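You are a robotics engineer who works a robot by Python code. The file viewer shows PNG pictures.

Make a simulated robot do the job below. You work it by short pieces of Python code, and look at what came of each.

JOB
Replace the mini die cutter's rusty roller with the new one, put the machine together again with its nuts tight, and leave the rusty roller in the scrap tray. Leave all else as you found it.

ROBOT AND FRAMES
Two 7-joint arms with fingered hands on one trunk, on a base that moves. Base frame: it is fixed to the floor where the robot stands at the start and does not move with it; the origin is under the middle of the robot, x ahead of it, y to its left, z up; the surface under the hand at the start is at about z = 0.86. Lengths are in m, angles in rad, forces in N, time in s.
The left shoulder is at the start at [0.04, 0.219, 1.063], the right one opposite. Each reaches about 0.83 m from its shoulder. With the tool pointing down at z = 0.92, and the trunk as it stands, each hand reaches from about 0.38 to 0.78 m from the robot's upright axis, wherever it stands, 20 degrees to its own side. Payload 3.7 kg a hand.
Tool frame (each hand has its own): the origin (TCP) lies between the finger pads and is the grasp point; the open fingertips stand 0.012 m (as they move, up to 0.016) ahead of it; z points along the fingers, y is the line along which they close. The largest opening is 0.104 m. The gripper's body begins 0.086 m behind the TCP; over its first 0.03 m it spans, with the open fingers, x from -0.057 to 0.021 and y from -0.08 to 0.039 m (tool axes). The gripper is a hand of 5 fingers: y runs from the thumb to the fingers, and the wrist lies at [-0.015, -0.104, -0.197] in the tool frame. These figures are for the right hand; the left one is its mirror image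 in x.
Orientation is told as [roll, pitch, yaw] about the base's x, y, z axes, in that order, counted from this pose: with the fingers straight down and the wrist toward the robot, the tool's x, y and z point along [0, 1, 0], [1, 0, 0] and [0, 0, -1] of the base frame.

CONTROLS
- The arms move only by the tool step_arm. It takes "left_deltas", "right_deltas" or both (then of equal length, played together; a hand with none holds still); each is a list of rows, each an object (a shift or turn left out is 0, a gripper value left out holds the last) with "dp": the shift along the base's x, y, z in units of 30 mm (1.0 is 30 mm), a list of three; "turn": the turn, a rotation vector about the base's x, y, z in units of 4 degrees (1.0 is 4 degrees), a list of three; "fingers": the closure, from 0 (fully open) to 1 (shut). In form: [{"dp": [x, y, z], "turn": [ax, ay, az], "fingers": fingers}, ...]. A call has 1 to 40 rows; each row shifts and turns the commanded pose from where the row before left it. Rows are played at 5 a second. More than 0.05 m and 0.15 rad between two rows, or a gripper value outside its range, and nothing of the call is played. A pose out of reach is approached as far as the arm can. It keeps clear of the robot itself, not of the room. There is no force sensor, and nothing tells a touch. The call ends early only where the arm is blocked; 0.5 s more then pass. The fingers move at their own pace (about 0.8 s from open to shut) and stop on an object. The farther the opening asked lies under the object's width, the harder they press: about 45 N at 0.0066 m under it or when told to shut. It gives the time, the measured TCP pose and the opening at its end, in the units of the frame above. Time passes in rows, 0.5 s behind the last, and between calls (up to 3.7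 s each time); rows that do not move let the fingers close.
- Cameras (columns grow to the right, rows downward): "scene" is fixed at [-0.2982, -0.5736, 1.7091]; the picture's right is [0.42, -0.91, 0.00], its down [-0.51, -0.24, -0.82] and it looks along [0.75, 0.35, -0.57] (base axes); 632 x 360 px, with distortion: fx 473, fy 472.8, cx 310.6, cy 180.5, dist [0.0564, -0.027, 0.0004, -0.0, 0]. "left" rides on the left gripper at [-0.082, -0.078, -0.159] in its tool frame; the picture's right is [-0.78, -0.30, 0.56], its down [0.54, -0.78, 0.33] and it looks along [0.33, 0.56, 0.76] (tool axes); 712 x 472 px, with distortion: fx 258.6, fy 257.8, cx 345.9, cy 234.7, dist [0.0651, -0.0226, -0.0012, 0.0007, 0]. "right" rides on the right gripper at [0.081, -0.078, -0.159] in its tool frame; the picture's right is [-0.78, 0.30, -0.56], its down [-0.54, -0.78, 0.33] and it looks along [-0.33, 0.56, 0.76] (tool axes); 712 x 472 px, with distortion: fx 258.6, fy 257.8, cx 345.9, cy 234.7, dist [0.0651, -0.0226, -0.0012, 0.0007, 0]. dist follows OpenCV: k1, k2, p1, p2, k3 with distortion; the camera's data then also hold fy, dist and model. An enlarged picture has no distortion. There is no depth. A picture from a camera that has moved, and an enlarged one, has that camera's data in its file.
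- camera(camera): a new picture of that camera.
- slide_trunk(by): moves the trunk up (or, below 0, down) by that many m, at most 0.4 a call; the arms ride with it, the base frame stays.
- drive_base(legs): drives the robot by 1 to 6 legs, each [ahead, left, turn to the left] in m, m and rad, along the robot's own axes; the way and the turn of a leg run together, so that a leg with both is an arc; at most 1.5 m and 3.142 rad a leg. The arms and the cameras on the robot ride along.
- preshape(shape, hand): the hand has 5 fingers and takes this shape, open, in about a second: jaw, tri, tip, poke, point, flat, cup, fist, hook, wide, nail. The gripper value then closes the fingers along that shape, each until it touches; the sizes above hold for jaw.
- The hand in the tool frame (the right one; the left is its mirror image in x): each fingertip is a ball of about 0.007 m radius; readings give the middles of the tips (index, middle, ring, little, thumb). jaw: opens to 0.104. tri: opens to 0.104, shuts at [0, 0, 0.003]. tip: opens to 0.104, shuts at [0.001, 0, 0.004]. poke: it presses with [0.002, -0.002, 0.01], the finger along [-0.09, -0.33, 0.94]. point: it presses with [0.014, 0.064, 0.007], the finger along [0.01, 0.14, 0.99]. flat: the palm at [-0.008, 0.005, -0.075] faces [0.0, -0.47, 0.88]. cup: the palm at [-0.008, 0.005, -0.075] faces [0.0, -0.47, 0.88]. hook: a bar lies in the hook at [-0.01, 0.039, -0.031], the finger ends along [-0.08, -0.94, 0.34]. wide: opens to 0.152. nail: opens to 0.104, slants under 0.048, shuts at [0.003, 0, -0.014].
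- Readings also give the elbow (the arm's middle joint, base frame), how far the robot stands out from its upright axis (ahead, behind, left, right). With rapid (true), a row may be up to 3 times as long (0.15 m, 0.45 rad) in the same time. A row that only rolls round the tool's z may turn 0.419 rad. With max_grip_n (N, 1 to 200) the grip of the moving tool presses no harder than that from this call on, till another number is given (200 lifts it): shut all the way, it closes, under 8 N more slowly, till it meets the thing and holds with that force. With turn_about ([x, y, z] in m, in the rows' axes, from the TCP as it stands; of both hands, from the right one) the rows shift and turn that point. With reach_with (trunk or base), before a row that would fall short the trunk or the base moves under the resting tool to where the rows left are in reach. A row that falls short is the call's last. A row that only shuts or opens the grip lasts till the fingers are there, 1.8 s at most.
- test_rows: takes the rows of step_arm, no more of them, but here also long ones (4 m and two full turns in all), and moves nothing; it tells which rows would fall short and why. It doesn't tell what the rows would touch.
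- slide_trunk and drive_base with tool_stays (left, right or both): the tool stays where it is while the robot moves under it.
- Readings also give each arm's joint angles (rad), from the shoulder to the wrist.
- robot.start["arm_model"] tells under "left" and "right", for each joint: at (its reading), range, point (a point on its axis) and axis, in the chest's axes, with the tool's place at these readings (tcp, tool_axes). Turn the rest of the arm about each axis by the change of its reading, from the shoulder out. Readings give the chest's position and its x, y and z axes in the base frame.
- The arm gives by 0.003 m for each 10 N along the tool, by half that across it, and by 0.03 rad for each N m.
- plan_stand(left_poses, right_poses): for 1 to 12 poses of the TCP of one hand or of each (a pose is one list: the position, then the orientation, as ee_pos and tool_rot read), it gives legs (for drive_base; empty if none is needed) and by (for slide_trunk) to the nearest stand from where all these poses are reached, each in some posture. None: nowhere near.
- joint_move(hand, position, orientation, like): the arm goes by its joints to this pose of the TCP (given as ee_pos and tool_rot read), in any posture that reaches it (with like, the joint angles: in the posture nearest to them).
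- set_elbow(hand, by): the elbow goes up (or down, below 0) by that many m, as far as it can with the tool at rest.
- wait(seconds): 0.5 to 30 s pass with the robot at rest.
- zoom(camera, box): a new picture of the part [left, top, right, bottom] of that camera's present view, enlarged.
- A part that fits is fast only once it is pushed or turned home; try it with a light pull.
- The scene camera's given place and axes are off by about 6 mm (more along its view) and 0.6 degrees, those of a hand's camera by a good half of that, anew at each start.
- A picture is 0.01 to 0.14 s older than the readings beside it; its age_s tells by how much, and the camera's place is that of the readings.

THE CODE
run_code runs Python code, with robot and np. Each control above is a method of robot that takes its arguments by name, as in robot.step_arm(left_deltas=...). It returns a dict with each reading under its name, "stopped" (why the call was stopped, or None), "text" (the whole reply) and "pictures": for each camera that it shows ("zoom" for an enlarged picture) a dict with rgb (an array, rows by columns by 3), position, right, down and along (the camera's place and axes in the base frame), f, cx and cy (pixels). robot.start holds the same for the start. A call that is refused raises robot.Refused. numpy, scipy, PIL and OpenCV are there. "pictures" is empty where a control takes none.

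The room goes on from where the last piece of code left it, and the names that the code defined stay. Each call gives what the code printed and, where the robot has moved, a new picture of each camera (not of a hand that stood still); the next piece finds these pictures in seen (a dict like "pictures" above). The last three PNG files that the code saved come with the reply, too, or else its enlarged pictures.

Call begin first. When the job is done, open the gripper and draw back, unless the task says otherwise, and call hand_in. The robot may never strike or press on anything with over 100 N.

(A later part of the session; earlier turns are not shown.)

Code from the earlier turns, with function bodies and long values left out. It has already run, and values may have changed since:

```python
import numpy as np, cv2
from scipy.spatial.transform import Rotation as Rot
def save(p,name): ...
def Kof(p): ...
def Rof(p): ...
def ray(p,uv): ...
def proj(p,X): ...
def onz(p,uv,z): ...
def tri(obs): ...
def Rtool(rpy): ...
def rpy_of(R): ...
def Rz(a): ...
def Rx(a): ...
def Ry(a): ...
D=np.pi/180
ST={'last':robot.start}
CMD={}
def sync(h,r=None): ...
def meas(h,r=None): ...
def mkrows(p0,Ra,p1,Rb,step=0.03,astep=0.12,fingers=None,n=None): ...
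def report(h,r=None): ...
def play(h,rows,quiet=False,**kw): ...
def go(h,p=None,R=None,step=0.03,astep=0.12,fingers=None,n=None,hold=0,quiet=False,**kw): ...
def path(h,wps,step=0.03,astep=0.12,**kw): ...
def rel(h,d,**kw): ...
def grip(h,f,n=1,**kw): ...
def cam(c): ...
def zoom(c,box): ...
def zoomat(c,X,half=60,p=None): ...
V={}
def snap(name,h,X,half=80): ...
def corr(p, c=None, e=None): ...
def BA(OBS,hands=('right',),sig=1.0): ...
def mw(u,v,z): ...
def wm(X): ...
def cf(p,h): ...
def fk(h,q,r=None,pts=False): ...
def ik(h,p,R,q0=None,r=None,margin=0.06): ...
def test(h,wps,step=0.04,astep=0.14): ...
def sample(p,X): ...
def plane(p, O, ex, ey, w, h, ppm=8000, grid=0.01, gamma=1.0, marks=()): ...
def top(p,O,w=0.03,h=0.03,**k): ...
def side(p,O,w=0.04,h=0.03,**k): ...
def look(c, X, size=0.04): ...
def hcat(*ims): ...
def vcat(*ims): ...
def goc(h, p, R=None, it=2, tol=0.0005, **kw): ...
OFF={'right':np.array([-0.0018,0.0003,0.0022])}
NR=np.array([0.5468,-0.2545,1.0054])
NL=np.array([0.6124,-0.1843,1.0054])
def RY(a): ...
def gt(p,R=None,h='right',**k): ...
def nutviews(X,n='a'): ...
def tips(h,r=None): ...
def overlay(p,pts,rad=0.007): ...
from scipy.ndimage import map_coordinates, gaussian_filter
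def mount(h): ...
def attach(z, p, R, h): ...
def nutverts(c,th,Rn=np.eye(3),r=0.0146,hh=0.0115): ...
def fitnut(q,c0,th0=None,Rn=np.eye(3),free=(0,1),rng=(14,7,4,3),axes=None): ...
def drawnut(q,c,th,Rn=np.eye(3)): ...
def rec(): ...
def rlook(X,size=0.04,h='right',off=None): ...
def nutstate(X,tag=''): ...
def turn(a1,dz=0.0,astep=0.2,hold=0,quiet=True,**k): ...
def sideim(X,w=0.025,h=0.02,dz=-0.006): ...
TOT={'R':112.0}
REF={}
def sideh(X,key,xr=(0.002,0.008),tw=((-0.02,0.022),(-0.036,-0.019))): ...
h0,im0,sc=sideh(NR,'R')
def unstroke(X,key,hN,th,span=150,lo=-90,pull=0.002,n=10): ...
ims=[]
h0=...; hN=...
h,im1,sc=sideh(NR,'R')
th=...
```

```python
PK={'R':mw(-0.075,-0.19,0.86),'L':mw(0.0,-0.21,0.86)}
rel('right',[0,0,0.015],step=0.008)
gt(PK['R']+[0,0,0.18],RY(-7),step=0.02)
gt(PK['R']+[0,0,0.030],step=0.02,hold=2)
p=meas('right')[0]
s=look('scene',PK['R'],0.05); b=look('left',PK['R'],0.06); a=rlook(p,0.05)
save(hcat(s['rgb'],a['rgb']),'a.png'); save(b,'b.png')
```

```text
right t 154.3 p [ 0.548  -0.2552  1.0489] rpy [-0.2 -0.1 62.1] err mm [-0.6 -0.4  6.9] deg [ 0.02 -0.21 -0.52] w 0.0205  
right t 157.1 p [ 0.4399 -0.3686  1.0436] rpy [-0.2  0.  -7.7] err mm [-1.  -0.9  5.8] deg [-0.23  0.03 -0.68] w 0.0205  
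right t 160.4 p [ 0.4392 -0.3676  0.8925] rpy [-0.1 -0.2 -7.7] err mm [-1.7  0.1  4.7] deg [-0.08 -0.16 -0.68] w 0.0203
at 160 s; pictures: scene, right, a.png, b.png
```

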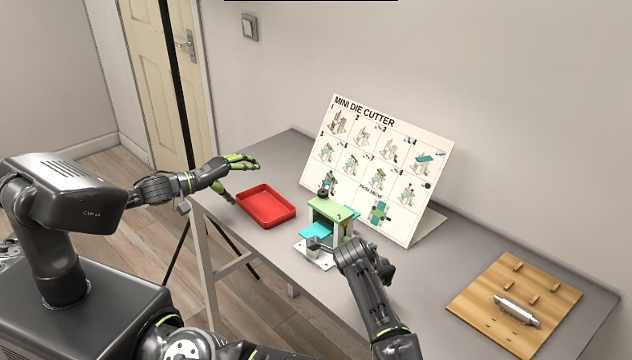

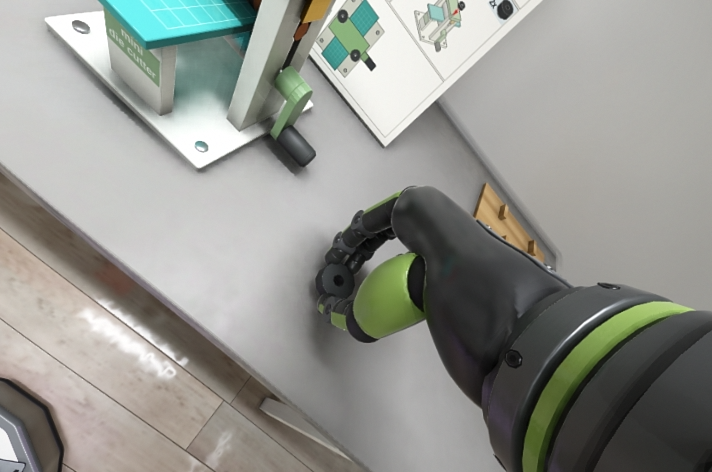

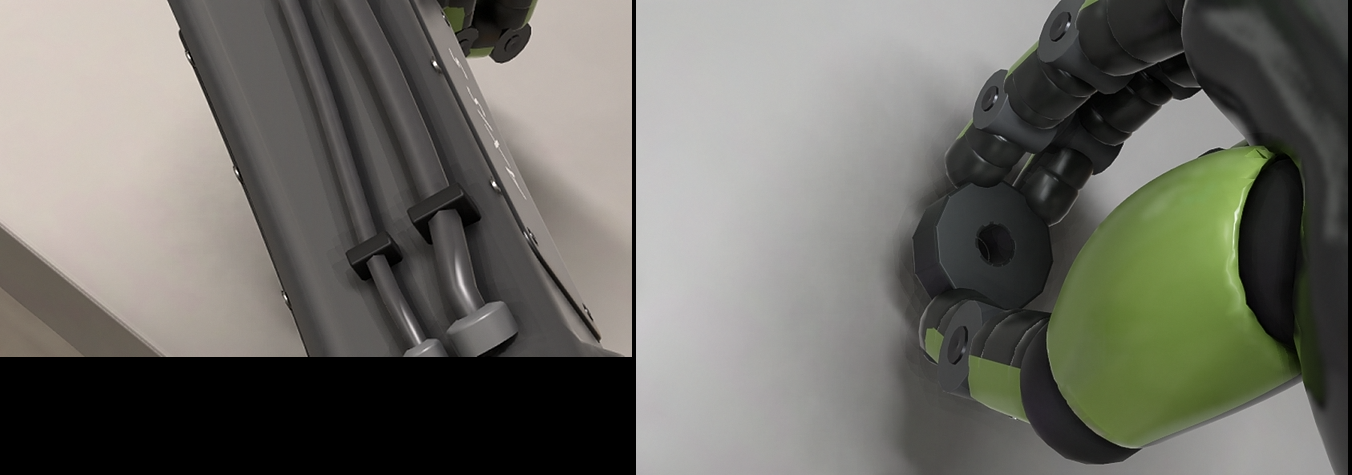

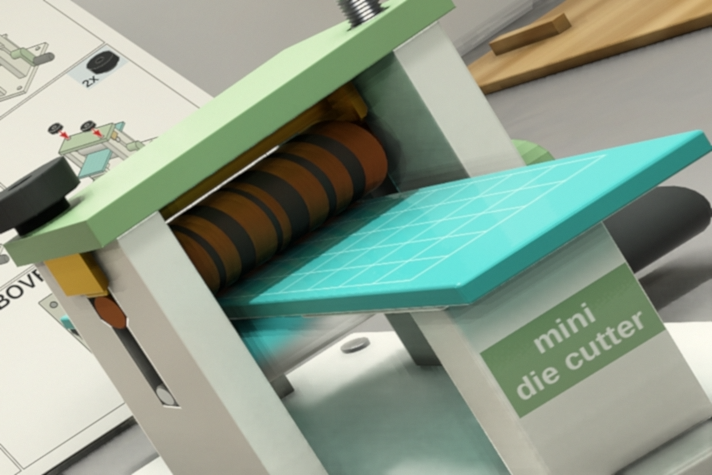

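```python
HIST={'right':[],'left':[]}
_play=play
def play(h,rows,quiet=False,**kw):
    r=_play(h,rows,quiet=quiet,**kw); p,R=meas(h)
    HIST[h].append(np.r_[p-CMD[h][0],Rot.from_matrix(R@CMD[h][1].T).as_rotvec()]); return r
def rebase(h,n=3,rot=True):
    e=np.mean(HIST[h][-n:],0); sd=np.std(HIST[h][-n:],0)
    if not rot: e[3:]=0
    CMD[h][0]=CMD[h][0]+e[:3]; CMD[h][1]=Rot.from_rotvec(e[3:]).as_matrix()@CMD[h][1]
    HIST[h]=[x-e for x in HIST[h]]; print('rebase',np.round(e[:3]*1000,1),np.round(e[3:]/D,2),'sd',np.round(sd[:3]*1000,1))
OFF={'right':np.zeros(3),'left':np.zeros(3)}
for i in range(3): rel('right',[0,0,-0.003],step=0.003,hold=1)
rebase('right',3)
print(CMD['right'][0])
go('right',[PK['R'][0],PK['R'][1],0.880],RY(-7.5),step=0.002,hold=1)
for i in range(3):
    rel('right',[0,0,-0.0012],hold=1); nutstate(CMD['right'][0]-[0,0,0.0017])
```

```text
right t 160.9 p [ 0.4393 -0.3676  0.8903] rpy [-0.1 -0.1 -7.7] err mm [-1.6  0.1  5.5] deg [-0.07 -0.11 -0.68] w 0.0198  
right t 161.6 p [ 0.4402 -0.3678  0.8874] rpy [-0.1 -0.2 -7.7] err mm [-0.7 -0.1  5.6] deg [-0.08 -0.16 -0.68] w 0.0199  
right t 162.4 p [ 0.4391 -0.3681  0.8834] rpy [-0.1 -0.2 -7.7] err mm [-1.8 -0.4  4.6] deg [-0.08 -0.16 -0.68] w 0.0199  
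rebase [-1.3 -0.1  5.2] [-0.08 -0.14 -0.68] sd [0.5 0.2 0.4]
[ 0.4395 -0.3678  0.884 ]
right t 163.5 p [ 0.4396 -0.3673  0.88  ] rpy [-0.1 -0.2 -7.7] err mm [0.5 0.1 0. ] deg [-0.08 -0.16 -0.18] w 0.0199  
right t 164.3 p [ 0.4385 -0.3666  0.8791] rpy [-0.1 -0.2 -7.7] err mm [-0.6  0.8  0.3] deg [-0.08 -0.16 -0.18] w 0.0199  
 yaw -7.5 nut off [-1.5 -1.1  0. ] th 5.8 rel 13.3 (43, 0.48, 55) [[9.3, 16.9, 4.7], [-8.7, 17.2, 4.4], [1.4, -20.1, 2.7]]
right t 164.8 p [ 0.4403 -0.3672  0.8787] rpy [-0.1 -0.2 -7.7] err mm [1.2 0.2 1.1] deg [-0.08 -0.16 -0.18] w 0.0199  
 yaw -7.5 nut off [-1.7 -0.7  0. ] th 4.2 rel 11.7 (46, 0.41, 54) [[9.3, 16.9, 4.7], [-8.0, 16.3, 4.1], [1.4, -20.1, 2.7]]
right t 165.3 p [ 0.4395 -0.3669  0.8778] rpy [-0.1 -0.2 -7.7] err mm [0.4 0.5 1.4] deg [-0.08 -0.16 -0.18] w 0.0198  
 yaw -7.5 nut off [-1.7 -0.9  0. ] th 3.8 rel 11.3 (41, 0.46, 57) [[9.5, 15.7, 4.0], [-8.0, 16.3, 4.1], [0.1, -20.3, 2.8]]
at 165 s; pictures: scene, right, 250_zoom.png, 253_zoom.png, 256_zoom.png
```

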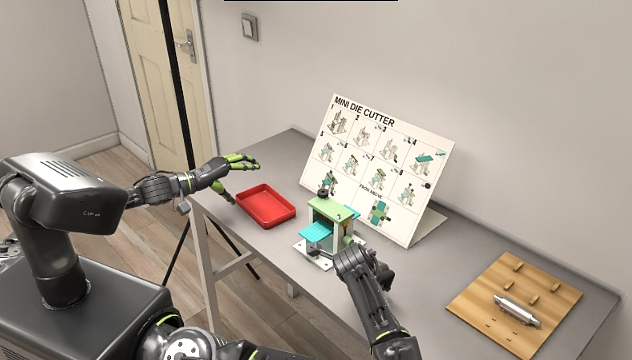

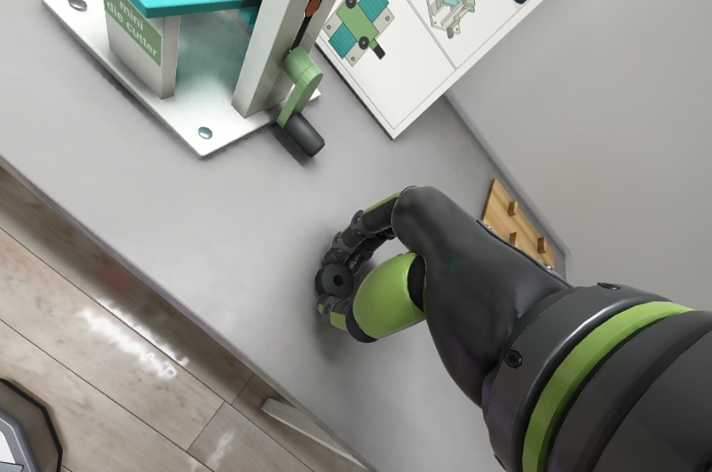

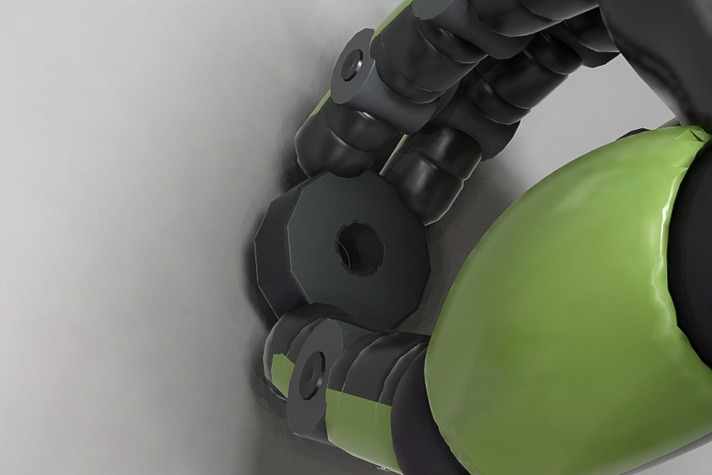

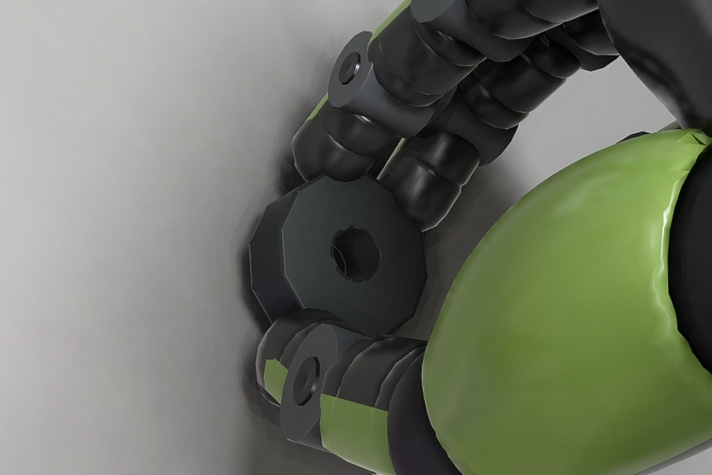

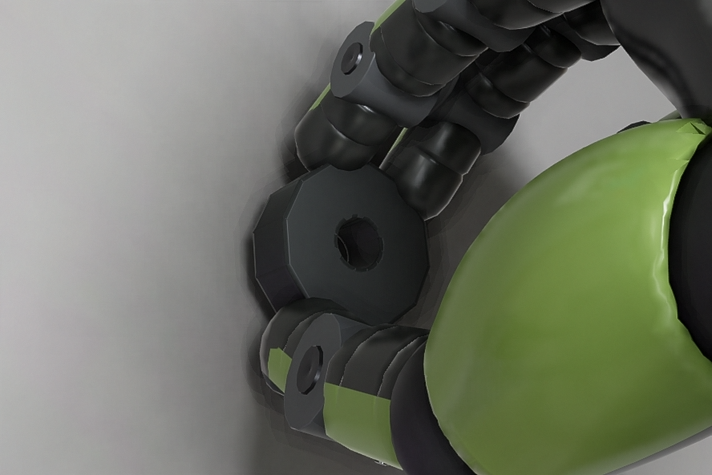

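```python
grip('right',0.55,2); rel('right',[0,0,0.02],step=0.007,hold=1)
i1,c,th=nutstate(PK['R']+[0,0,0.0165]); PKN={'R':c}; print(c)
rel('right',[0,0,0.15]); go('right',NL+[0,0,0.05],RY(-30),hold=1)
go('right',NL+[0,0,0.02],hold=1); i2,c,th=nutstate(NL)
go('right',NL+[0,0,0.010],RY(-67),hold=1); i3,c,th=nutstate(NL)
b=look('left',NL,0.045)
save(vcat(hcat(i1,i2),hcat(i3,side(b,NL,0.035,0.024,ppm=10000,gamma=0.7))),'a.png')
```

```text
right t 166.9 p [ 0.4397 -0.3668  0.8774] rpy [-0.1 -0.2 -7.7] err mm [0.6 0.6 1. ] deg [-0.08 -0.16 -0.18] w 0.0469  
right t 168.1 p [ 0.4386 -0.3667  0.8965] rpy [-0.1 -0.2 -7.7] err mm [-0.5  0.7  0.1] deg [-0.08 -0.16 -0.18] w 0.0469  
 yaw -7.5 nut off [-1.6 -0.3  0. ] th 4.8 rel 12.3 (76, 0.43, 93) [[9.2, 29.7, 4.4], [-7.9, 31.4, 4.4], [0.4, -32.5, 3.5]]
[ 0.4375 -0.3678  0.8765]
right t 169.6 p [ 0.4381 -0.3668  1.0474] rpy [-0.1  0.2 -7.6] err mm [-1.   0.6  1. ] deg [-0.09  0.19 -0.06] w 0.0469  
right t 172.8 p [ 0.6128 -0.1851  1.0568] rpy [  0.1   0.2 -29.9] err mm [ 0.4 -0.8  1.4] deg [0.19 0.09 0.09] w 0.0469  
right t 173.4 p [ 0.6131 -0.1851  1.0267] rpy [  0.1   0.2 -30. ] err mm [ 0.7 -0.8  1.3] deg [0.19 0.09 0.03] w 0.0469  
 yaw -30.0 nut off [-0.2  0.6  0. ] th 8.8 rel 8.8 (70, 0.49, 88) [[9.2, 29.7, 4.4], [-7.9, 31.4, 4.4], [0.4, -32.5, 3.5]]
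right t 175.0 p [ 0.613  -0.183   1.0154] rpy [ -0.1   0.1 -67.2] err mm [0.6 1.3 0. ] deg [ 0.06  0.15 -0.21] w 0.0469  
 yaw -67.0 nut off [0.3 1.6 0. ] th 7.7 rel 14.7 (72, 0.38, 93) [[9.2, 29.7, 4.4], [-7.9, 31.4, 4.4], [0.4, -32.5, 3.5]]
at 175 s; pictures: scene, right, a.png
```

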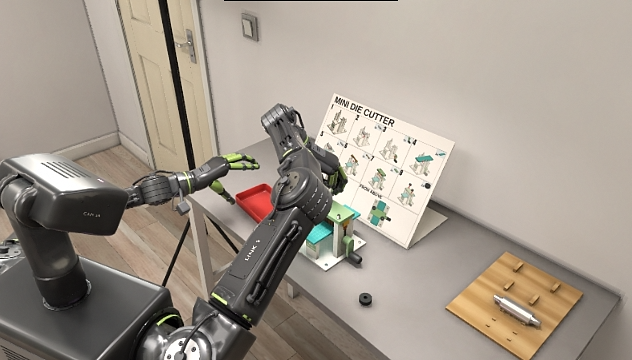

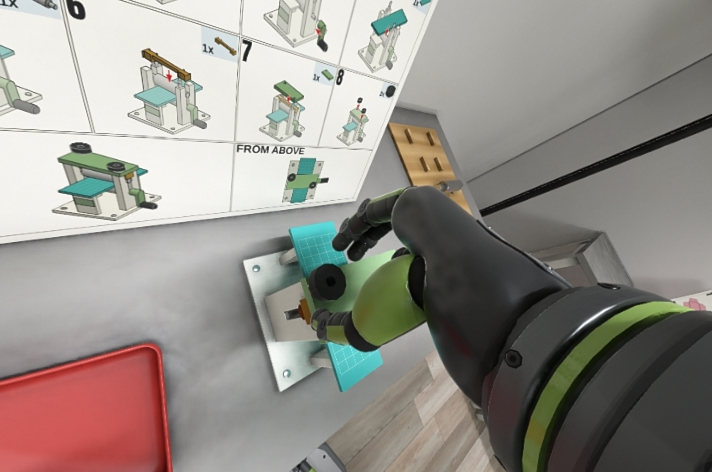

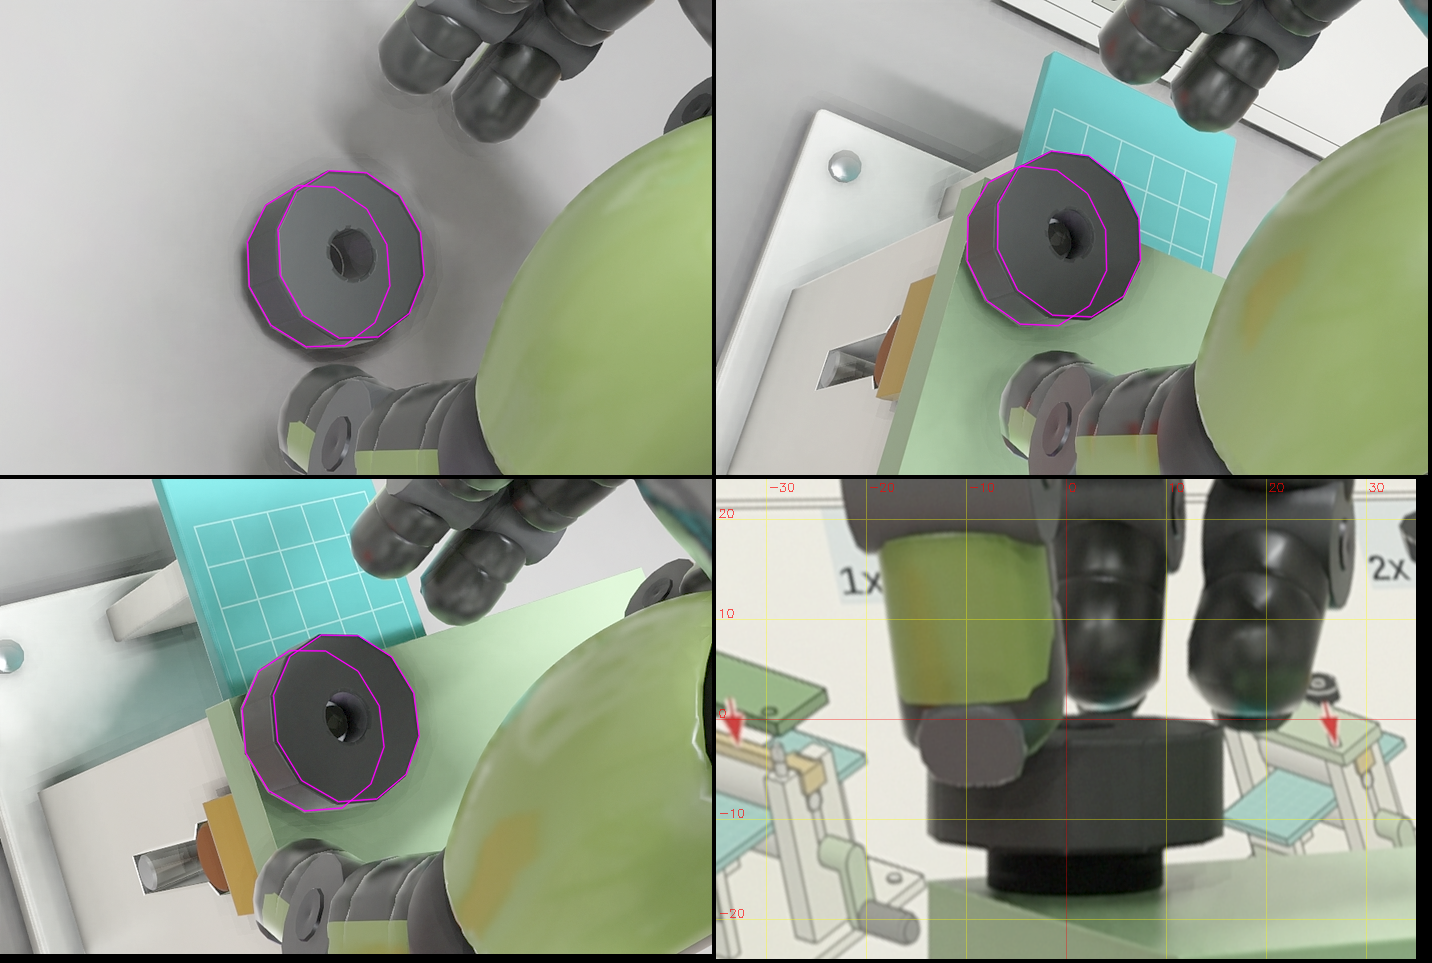

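```python
rebase('right',4)
go('right',NL+[0,0,-0.0005],RY(-67),step=0.004,hold=1); i1,c,th=nutstate(NL,'open')
hL0,im0,sc=sideh(NL,'L',xr=(0.004,0.010),tw=((-0.018,0.025),(-0.036,-0.020))); print(hL0)
grip('right',1.0,1,max_grip_n=25); nutstate(NL,'shut')
for a_ in (-59,-51,-43,-35,-27):
    turn(a_,astep=0.05,hold=1,quiet=False); i2,c,th=nutstate(NL)
save(hcat(i1,i2,im0),'a.png')
```

```text
rebase [0.2 0.1 0.9] [ 0.09  0.13 -0.04] sd [0.7 0.9 0.6]
right t 175.9 p [ 0.6122 -0.1847  1.0041] rpy [ -0.1   0.2 -67. ] err mm [-0.2 -0.4 -0.8] deg [0.17 0.2  0.02] w 0.0469  
open yaw -67.0 nut off [0.4 0.6 0. ] th 7.6 rel 14.6 (69, 0.36, 96) [[9.2, 29.7, 4.4], [-7.9, 31.4, 4.4], [0.4, -32.5, 3.5]]
0.0001
right t 177.4 p [ 0.6123 -0.1851  1.0036] rpy [ -0.1   0.3 -67. ] err mm [-0.1 -0.8 -1.3] deg [0.22 0.22 0.02] w 0.0226  
shut yaw -67.0 nut off [-0.1  1.   0. ] th 7.6 rel 14.6 (58, 0.36, 80) [[9.2, 16.5, 4.4], [-8.9, 15.5, 3.9], [-1.3, -19.8, 2.9]]
right t 178.4 p [ 0.6107 -0.1857  1.004 ] rpy [ -0.2  -0.1 -59.2] err mm [-1.7 -1.4 -0.9] deg [-0.19  0.09 -0.19] w 0.0184  
 yaw -59.0 nut off [1.7 1.3 0. ] th 7.5 rel 6.5 (54, 0.53, 74) [[7.9, 17.5, 2.8], [-8.5, 15.8, 3.6], [1.4, -18.5, 2.9]]
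right t 179.6 p [ 0.611  -0.1852  1.0035] rpy [ -0.2   0.1 -51. ] err mm [-1.4 -0.9 -1.4] deg [-0.06  0.17  0.01] w 0.0184  
 yaw -51.0 nut off [1.2 0.7 0. ] th 13.6 rel 4.6 (56, 0.5, 75) [[8.2, 17.8, 3.5], [-10.8, 13.7, 4.9], [0.8, -17.8, 3.3]]
right t 180.6 p [ 0.6113 -0.1855  1.0036] rpy [ -0.1  -0.2 -43.1] err mm [-1.1 -1.2 -1.3] deg [-0.2  -0.05 -0.09] w 0.0182  
 yaw -43.0 nut off [0.8 0.6 0. ] th 22.4 rel 5.4 (55, 0.5, 76) [[8.2, 18.7, 3.9], [-10.8, 13.7, 4.9], [0.3, -18.6, 3.4]]
right t 181.5 p [ 0.6108 -0.1862  1.0035] rpy [  0.1  -0.3 -35.1] err mm [-1.6 -1.9 -1.4] deg [-0.12 -0.27 -0.12] w 0.018  
 yaw -35.0 nut off [0.7 0.8 0. ] th 0.1 rel 5.1 (54, 0.45, 72) [[8.7, 18.4, 4.2], [-10.8, 13.7, 4.9], [0.3, -18.6, 3.4]]
right t 182.6 p [ 0.6112 -0.186   1.0033] rpy [ -0.2  -0.2 -26.9] err mm [-1.2 -1.7 -1.6] deg [-0.26 -0.13  0.07] w 0.0175  
 yaw -27.0 nut off [0.6 0.5 0. ] th 12.9 rel 9.9 (52, 0.55, 72) [[8.6, 17.5, 2.5], [-10.5, 14.3, 4.1], [-1.7, -17.8, 2.1]]
at 183 s; pictures: scene, right, a.png
```

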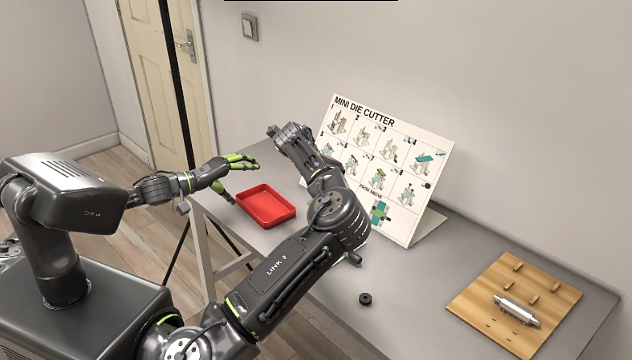

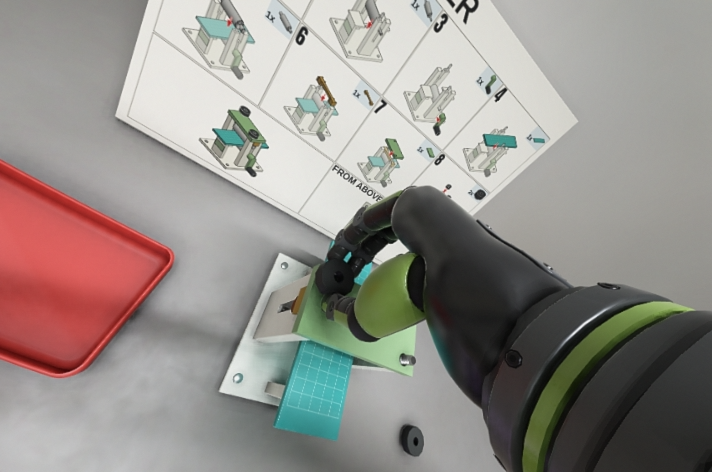

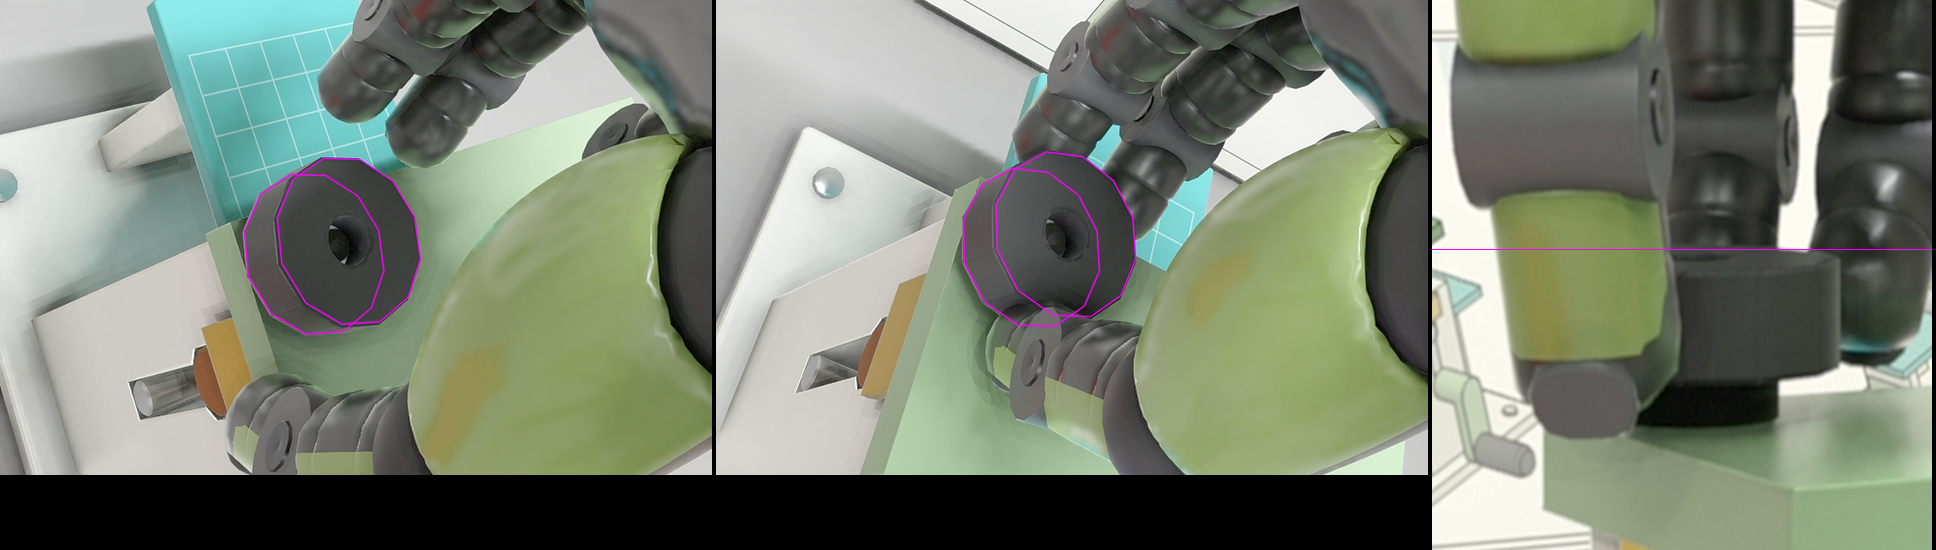

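```python
def soft_rebase(h,n=2,g=0.6):
    e=np.mean(HIST[h][-n:],0)*g; e[3:5]=0
    CMD[h][0]=CMD[h][0]+e[:3]; CMD[h][1]=Rot.from_rotvec(e[3:]).as_matrix()@CMD[h][1]; HIST[h]=[x-e for x in HIST[h]]
def regrip_pose(X,th,lo):
    a0=(th/D+15-lo)%30+lo
    turn(a0,astep=0.35,hold=1); soft_rebase('right'); go('right',X,None,hold=1,quiet=True); return a0
TOT['L']=35.
turn(60,dz=0.0003,max_grip_n=10,hold=1); TOT['L']+=87
grip('right',0.55,1,quiet=True); _,c,th=nutstate(NL,'open')
kw=dict(xr=(0.0,0.006),tw=((-0.018,0.025),(-0.036,-0.020)))
h0,im0,sc=sideh(NL,'L',**kw); print(h0); ims=[im0]
for k in range(5):
    hN=TOT['L']/360*0.00125
    a0=regrip_pose(NL+[0,0,hN-0.0005],th,-95)
    grip('right',1.0,1,max_grip_n=10,quiet=True); turn(a0+150,dz=0.0006,hold=1); TOT['L']+=150
    grip('right',0.55,1,quiet=True); _,c,th=nutstate(NL+[0,0,hN+0.0005],'open')
    h,im,sc=sideh(NL,'L',**kw); ims.append(im); print(TOT['L'],'h mm',round(h*1000,2),'rise',round((h-h0)*1000,2),sc,np.round(HIST['right'][-1][:3]*1000,1)); h0=h
save(vcat(hcat(*ims[:3]),hcat(*ims[3:])),'a.png'); report('right')
```

```text
open yaw 60.0 nut off [2.3 0.7 0. ] th 11.1 rel 11.1 (72, 0.51, 93) [[7.3, 28.7, 4.6], [-7.8, 31.2, 2.6], [0.9, -32.0, 2.9]]
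0.0008
open yaw 56.1 nut off [ 2.  -0.3  0. ] th 11.3 rel 15.1 (69, 0.52, 95) [[9.4, 30.7, 4.1], [-9.4, 31.4, 3.9], [0.6, -30.8, 2.6]]
272.0 h mm 1.3 rise 0.5 0.76 [ 0.2 -0.5 -0.9]
open yaw 56.3 nut off [2.7 0.7 0. ] th 13.2 rel 17.0 (72, 0.51, 94) [[9.3, 31.1, 4.0], [-8.6, 30.0, 3.3], [-1.3, -31.5, 3.3]]
422.0 h mm 1.8 rise 0.5 0.76 [ 0.6 -1.  -1.2]
open yaw 58.2 nut off [2.2 0.8 0. ] th 11.9 rel 13.6 (72, 0.56, 92) [[7.6, 30.8, 3.5], [-8.8, 31.0, 3.9], [-0.1, -31.7, 3.5]]
572.0 h mm 2.3 rise 0.5 0.75 [-0.5 -1.7 -0.2]
open yaw 56.9 nut off [ 2.3 -0.3  0. ] th 11.6 rel 14.7 (73, 0.51, 95) [[9.1, 30.6, 4.1], [-7.6, 30.9, 4.1], [-0.5, -31.5, 3.5]]
722.0 h mm 2.7 rise 0.4 0.75 [-0.1 -0.1 -1.5]
open yaw 56.6 nut off [ 2.2 -0.1  0. ] th 16.5 rel 19.9 (66, 0.51, 87) [[9.1, 31.2, 3.9], [-9.2, 31.1, 4.2], [-0.4, -31.3, 2.5]]
872.0 h mm 3.3 rise 0.6 0.75 [ 0.6  0.1 -0.6]
right t 238.2 p [ 0.613  -0.1842  1.0074] rpy [ 0.3 -0.3 56.7] err mm [ 0.6  0.1 -0.6] deg [0.4  0.08 0.15] w 0.0473
at 238 s; pictures: scene, right, a.png
```

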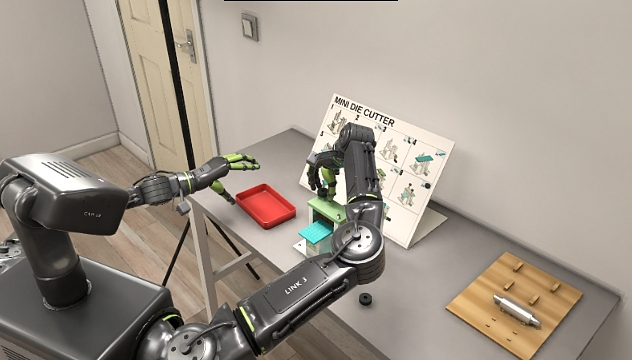

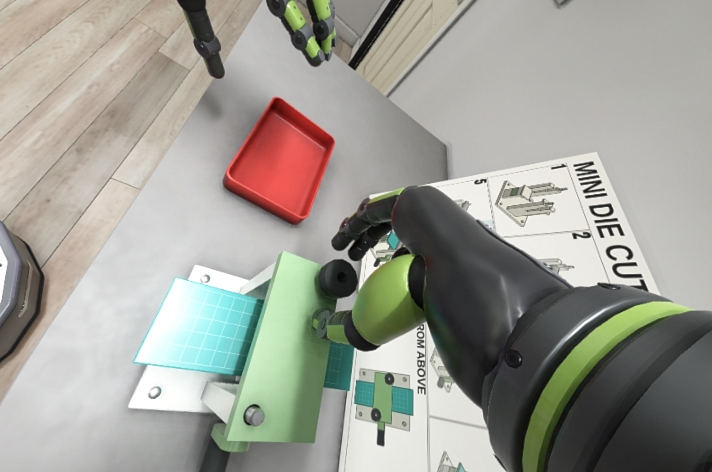

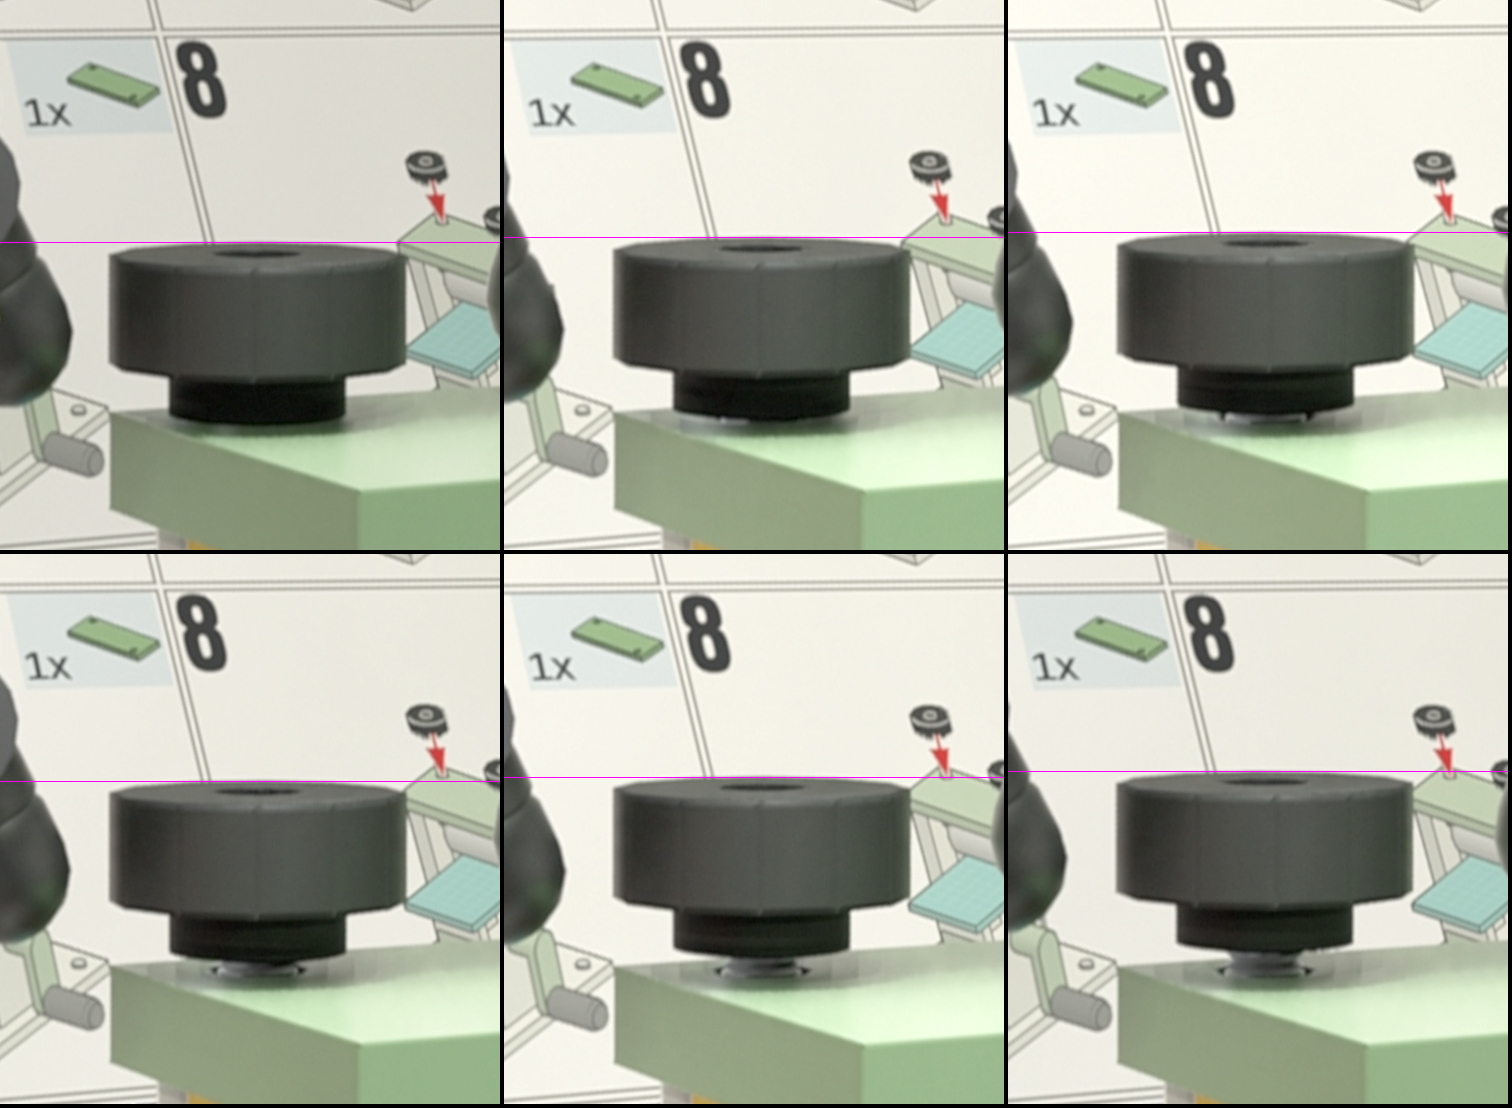

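```python
ims=[]; NL=NL+[0.0005,0.0003,0]
for k in range(6):
    hN=TOT['L']/360*0.00125
    a0=regrip_pose(NL+[0,0,hN-0.0003],th,-95)
    grip('right',1.0,1,max_grip_n=10,quiet=True); turn(a0+150,dz=0.0008,hold=0); TOT['L']+=150
    rel('right',[0,0,0.0025],hold=1,quiet=True)
    h,im,sc=sideh(NL,'L',**kw); ims.append(im); print(TOT['L'],'h mm',round(h*1000,2),'rise',round((h-h0)*1000,2),sc,np.round(HIST['right'][-1][:3]*1000,1))
    if abs(h-h0-0.0005)>0.00035: print('free?'); break
    h0=h
    rel('right',[0,0,-0.0025],quiet=True); grip('right',0.55,1,quiet=True); _,c,th=nutstate(NL+[0,0,hN+0.0005],'open')
save(vcat(hcat(*ims[:3]),hcat(*ims[3:])) if len(ims)>3 else hcat(*ims),'a.png'); report('right')
```

```text
1022.0 h mm 3.9 rise 0.6 0.77 [ 0.4 -1.1 -3.7]
open yaw 61.5 nut off [ 1.4 -0.   0. ] th 13.4 rel 11.9 (71, 0.53, 98) [[9.9, 30.8, 4.1], [-8.8, 30.7, 3.7], [-0.1, -32.0, 3.4]]
1172.0 h mm 4.4 rise 0.5 0.77 [ 0.   0.2 -2.8]
open yaw 58.4 nut off [ 0.1 -1.1  0. ] th 11.3 rel 12.9 (73, 0.5, 101) [[7.4, 31.3, 4.0], [-8.1, 30.8, 3.7], [-0.4, -31.7, 3.9]]
1322.0 h mm 5.0 rise 0.6 0.77 [ 1.  -1.8 -1.9]
open yaw 56.3 nut off [ 0.9 -0.4  0. ] th 15.1 rel 18.8 (69, 0.59, 101) [[9.1, 30.7, 4.3], [-8.7, 30.9, 4.2], [-1.7, -30.5, 3.5]]
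1472.0 h mm 7.8 rise 2.8 0.76 [-0.4 -1.7  1.4]
free?
right t 282.2 p [ 0.6125 -0.1857  1.0144] rpy [ 0.2 -0.3 60.2] err mm [-0.4 -1.7  1.4] deg [0.36 0.06 0.06] w 0.021
at 282 s; pictures: scene, right, a.png
```

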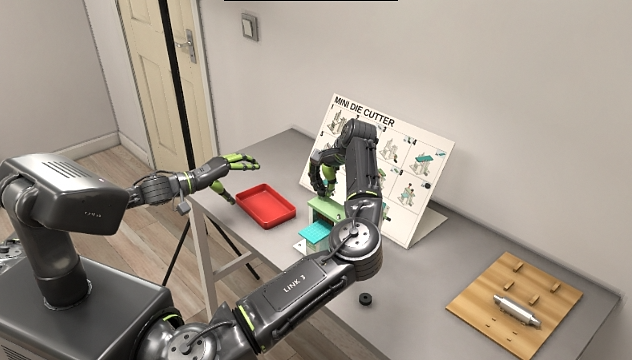

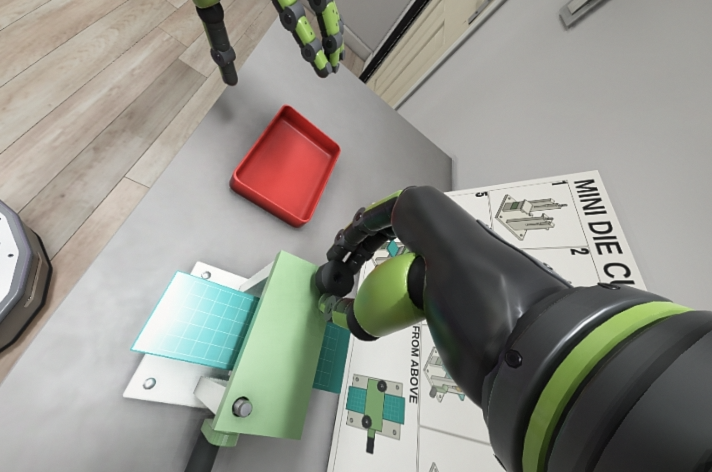

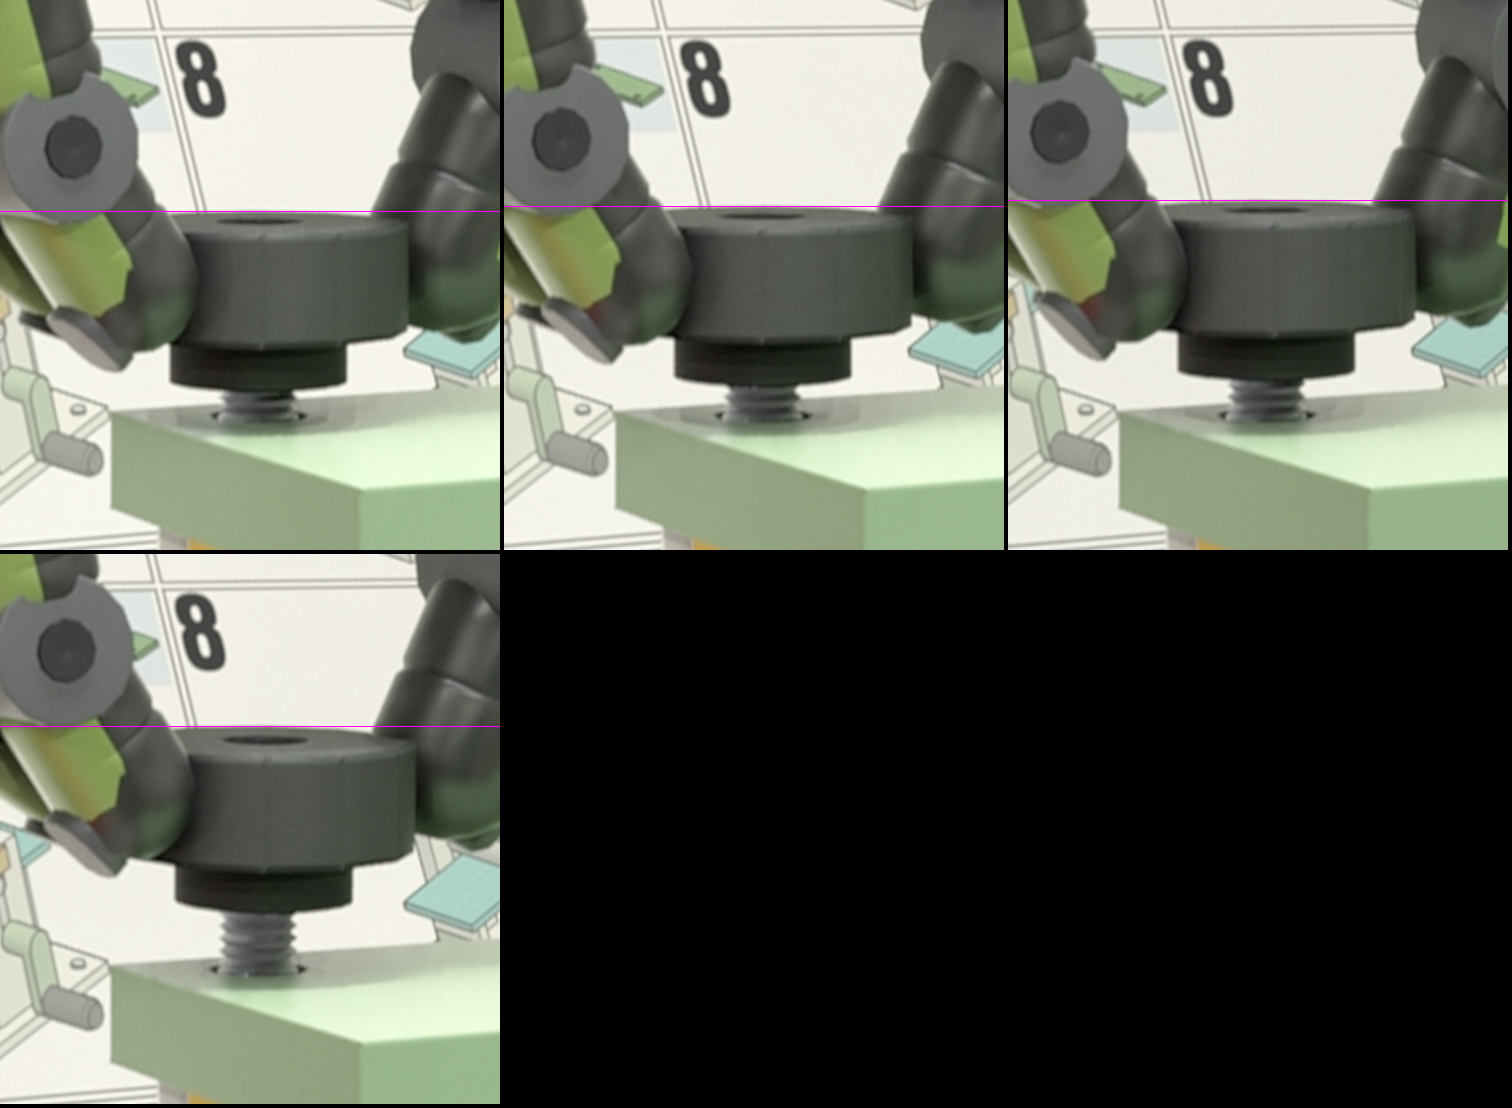

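```python
rel('right',[0,0,0.006],step=0.001,hold=1); h,im1,sc=sideh(NL,'L',**kw); print(h)
assert h>0.011
rel('right',[0,0,0.012],step=0.002,hold=1)
b=look('left',NL+[0,0,0.005],0.045); im2=side(b,NL+[0,0,0.003],0.03,0.03,ppm=10000,gamma=0.7,grid=0.005)
rel('right',[0,0,0.02],step=0.008,hold=1); rebase('right',3)
PK['L']=mw(-0.075,-0.27,0.86)
go('right',PK['L']+[0,0,0.19],RY(-7.5),step=0.02)
go('right',PK['L']+[0,0,0.030],step=0.02,hold=2)
rel('right',[0,0,-0.004],hold=1); rel('right',[0,0,-0.003],hold=1); rebase('right',3)
i1,c,th=nutstate(CMD['right'][0]-[0,0,0.0005])
save(hcat(im1,im2,i1),'a.png')
```

```text
right t 284.5 p [ 0.6125 -0.1848  1.0202] rpy [ 0.2 -0.2 60.2] err mm [-0.4 -0.8  1.2] deg [0.26 0.11 0.06] w 0.0212  
0.0143
right t 286.1 p [ 0.6135 -0.1842  1.031 ] rpy [ 0.2 -0.2 60.2] err mm [ 0.6 -0.2  0. ] deg [0.26 0.11 0.06] w 0.0212  
right t 287.2 p [ 0.6129 -0.1835  1.0532] rpy [ 0.2 -0.3 60.2] err mm [0.  0.5 2.2] deg [0.36 0.06 0.06] w 0.0212  
rebase [ 0.1 -0.2  1.1] [0.3  0.09 0.06] sd [0.4 0.5 0.9]
right t 291.6 p [ 0.4099 -0.4408  1.0509] rpy [-0.1  0.4 -7.7] err mm [0.9 0.8 0.9] deg [-0.06  0.41 -0.18] w 0.0206  
right t 293.7 p [ 0.4089 -0.4402  0.8911] rpy [-0.2  0.4 -7.7] err mm [-0.1  1.4  1.1] deg [-0.17  0.43 -0.18] w 0.0206  
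right t 294.3 p [ 0.41   -0.4409  0.8856] rpy [-0.1  0.4 -7.7] err mm [ 1.   0.7 -0.4] deg [-0.06  0.41 -0.18] w 0.0206  
right t 295.0 p [ 0.4098 -0.4397  0.8834] rpy [-0.1  0.4 -7.7] err mm [0.8 1.9 0.4] deg [-0.06  0.41 -0.18] w 0.0206  
rebase [0.5 1.3 0.4] [-0.1   0.42 -0.18] sd [0.5 0.5 0.6]
 yaw -7.7 nut off [-0.8  0.9  0. ] th 2.1 rel 9.8 (45, 0.5, 66) [[9.0, 16.6, 3.7], [-9.2, 16.3, 4.6], [-0.8, -21.3, 3.9]]
at 295 s; pictures: scene, right, a.png
```

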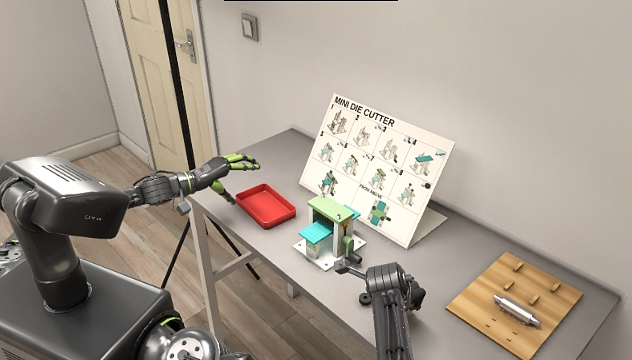

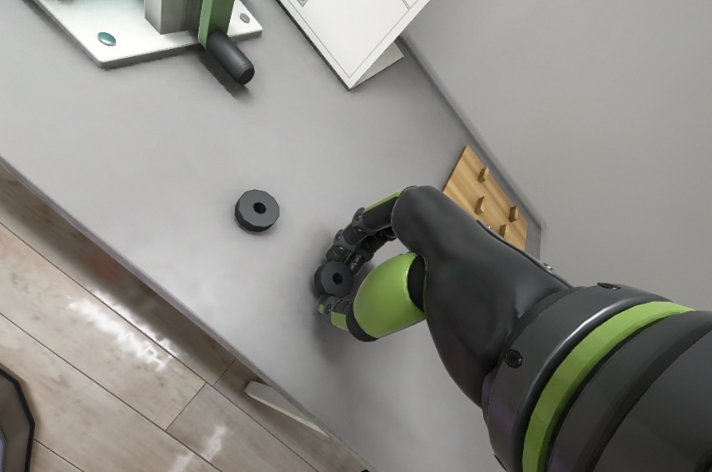

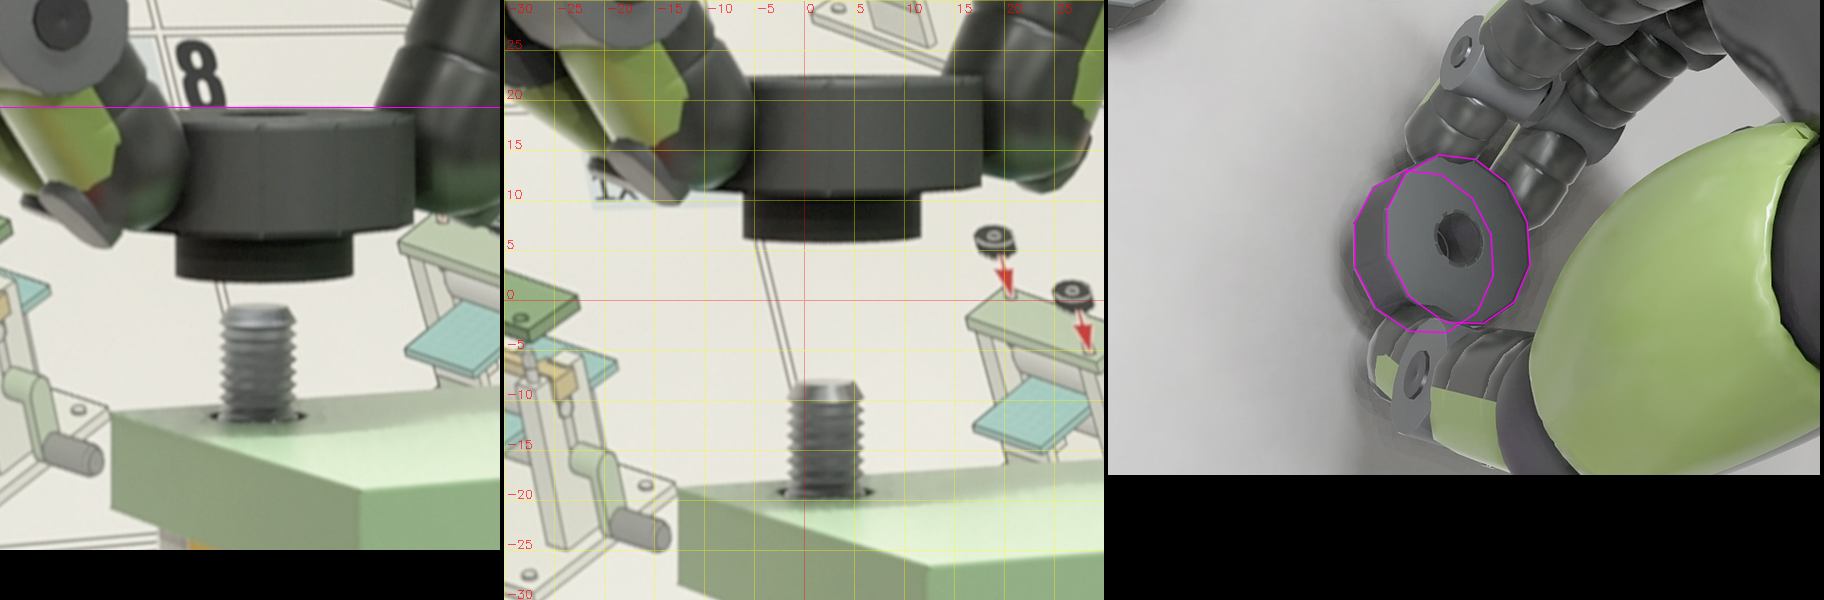

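```python
go('right',[PK['L'][0],PK['L'][1],0.878],RY(-7.5),step=0.002,hold=1)
rel('right',[0,0,-0.002],hold=1)
grip('right',0.55,2); rel('right',[0,0,0.02],step=0.007,hold=1)
i1,c,th=nutstate(PK['L']+[0,0,0.0165]); PKN['L']=c; print(c)
rel('right',[0,0,0.10])
B0=mw(0.17,-0.425,0.87)
print(test('right',[([0.47,-0.60,1.0],RY(-50)),([0.45,-0.66,0.98],RY(-30))]))
go('right',[0.47,-0.60,1.0],RY(-50),hold=1)
z=rlook(B0,0.13); V['b1']=z; save(z,'b.png'); save(i1,'a.png')
```

```text
right t 296.0 p [ 0.408  -0.442   0.8786] rpy [ 0.2  0.1 -7.6] err mm [-1.  -0.4  0.6] deg [ 0.18  0.03 -0.12] w 0.0206  
right t 296.5 p [ 0.4092 -0.4425  0.8762] rpy [ 0.2  0.1 -7.6] err mm [ 0.2 -0.9  0.2] deg [ 0.18  0.03 -0.12] w 0.0206  
right t 298.0 p [ 0.4092 -0.4424  0.8763] rpy [ 0.2  0.1 -7.6] err mm [ 0.2 -0.8  0.3] deg [ 0.18  0.03 -0.12] w 0.0466  
right t 299.0 p [ 0.4074 -0.4408  0.8966] rpy [ 0.2  0.1 -7.6] err mm [-1.6  0.8  0.6] deg [ 0.18  0.03 -0.12] w 0.0466  
 yaw -7.5 nut off [-1.   0.9  0. ] th 2.5 rel 10.0 (82, 0.46, 92) [[8.7, 30.5, 4.3], [-9.0, 30.6, 3.7], [0.5, -31.3, 2.6]]
[ 0.4081 -0.4407  0.8765]
right t 300.2 p [ 0.4091 -0.4424  0.9964] rpy [ 0.2  0.1 -7.6] err mm [ 0.1 -0.8  0.4] deg [ 0.18  0.03 -0.12] w 0.0466  
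every row is in reach
right fingertips at the last pose, as now bent (base frame): [[0.48, -0.667, 0.976], [0.472, -0.684, 0.976], [0.431, -0.678, 1.035], [0.424, -0.687, 1.042], [0.422, -0.644, 0.977]]
right t 302.2 p [ 0.4688 -0.5992  1.0008] rpy [  0.   -0.2 -49.8] err mm [-1.2  0.8  0.8] deg [-0.18 -0.15  0.21] w 0.0466
at 302 s; pictures: scene, right, b.png, a.png
```

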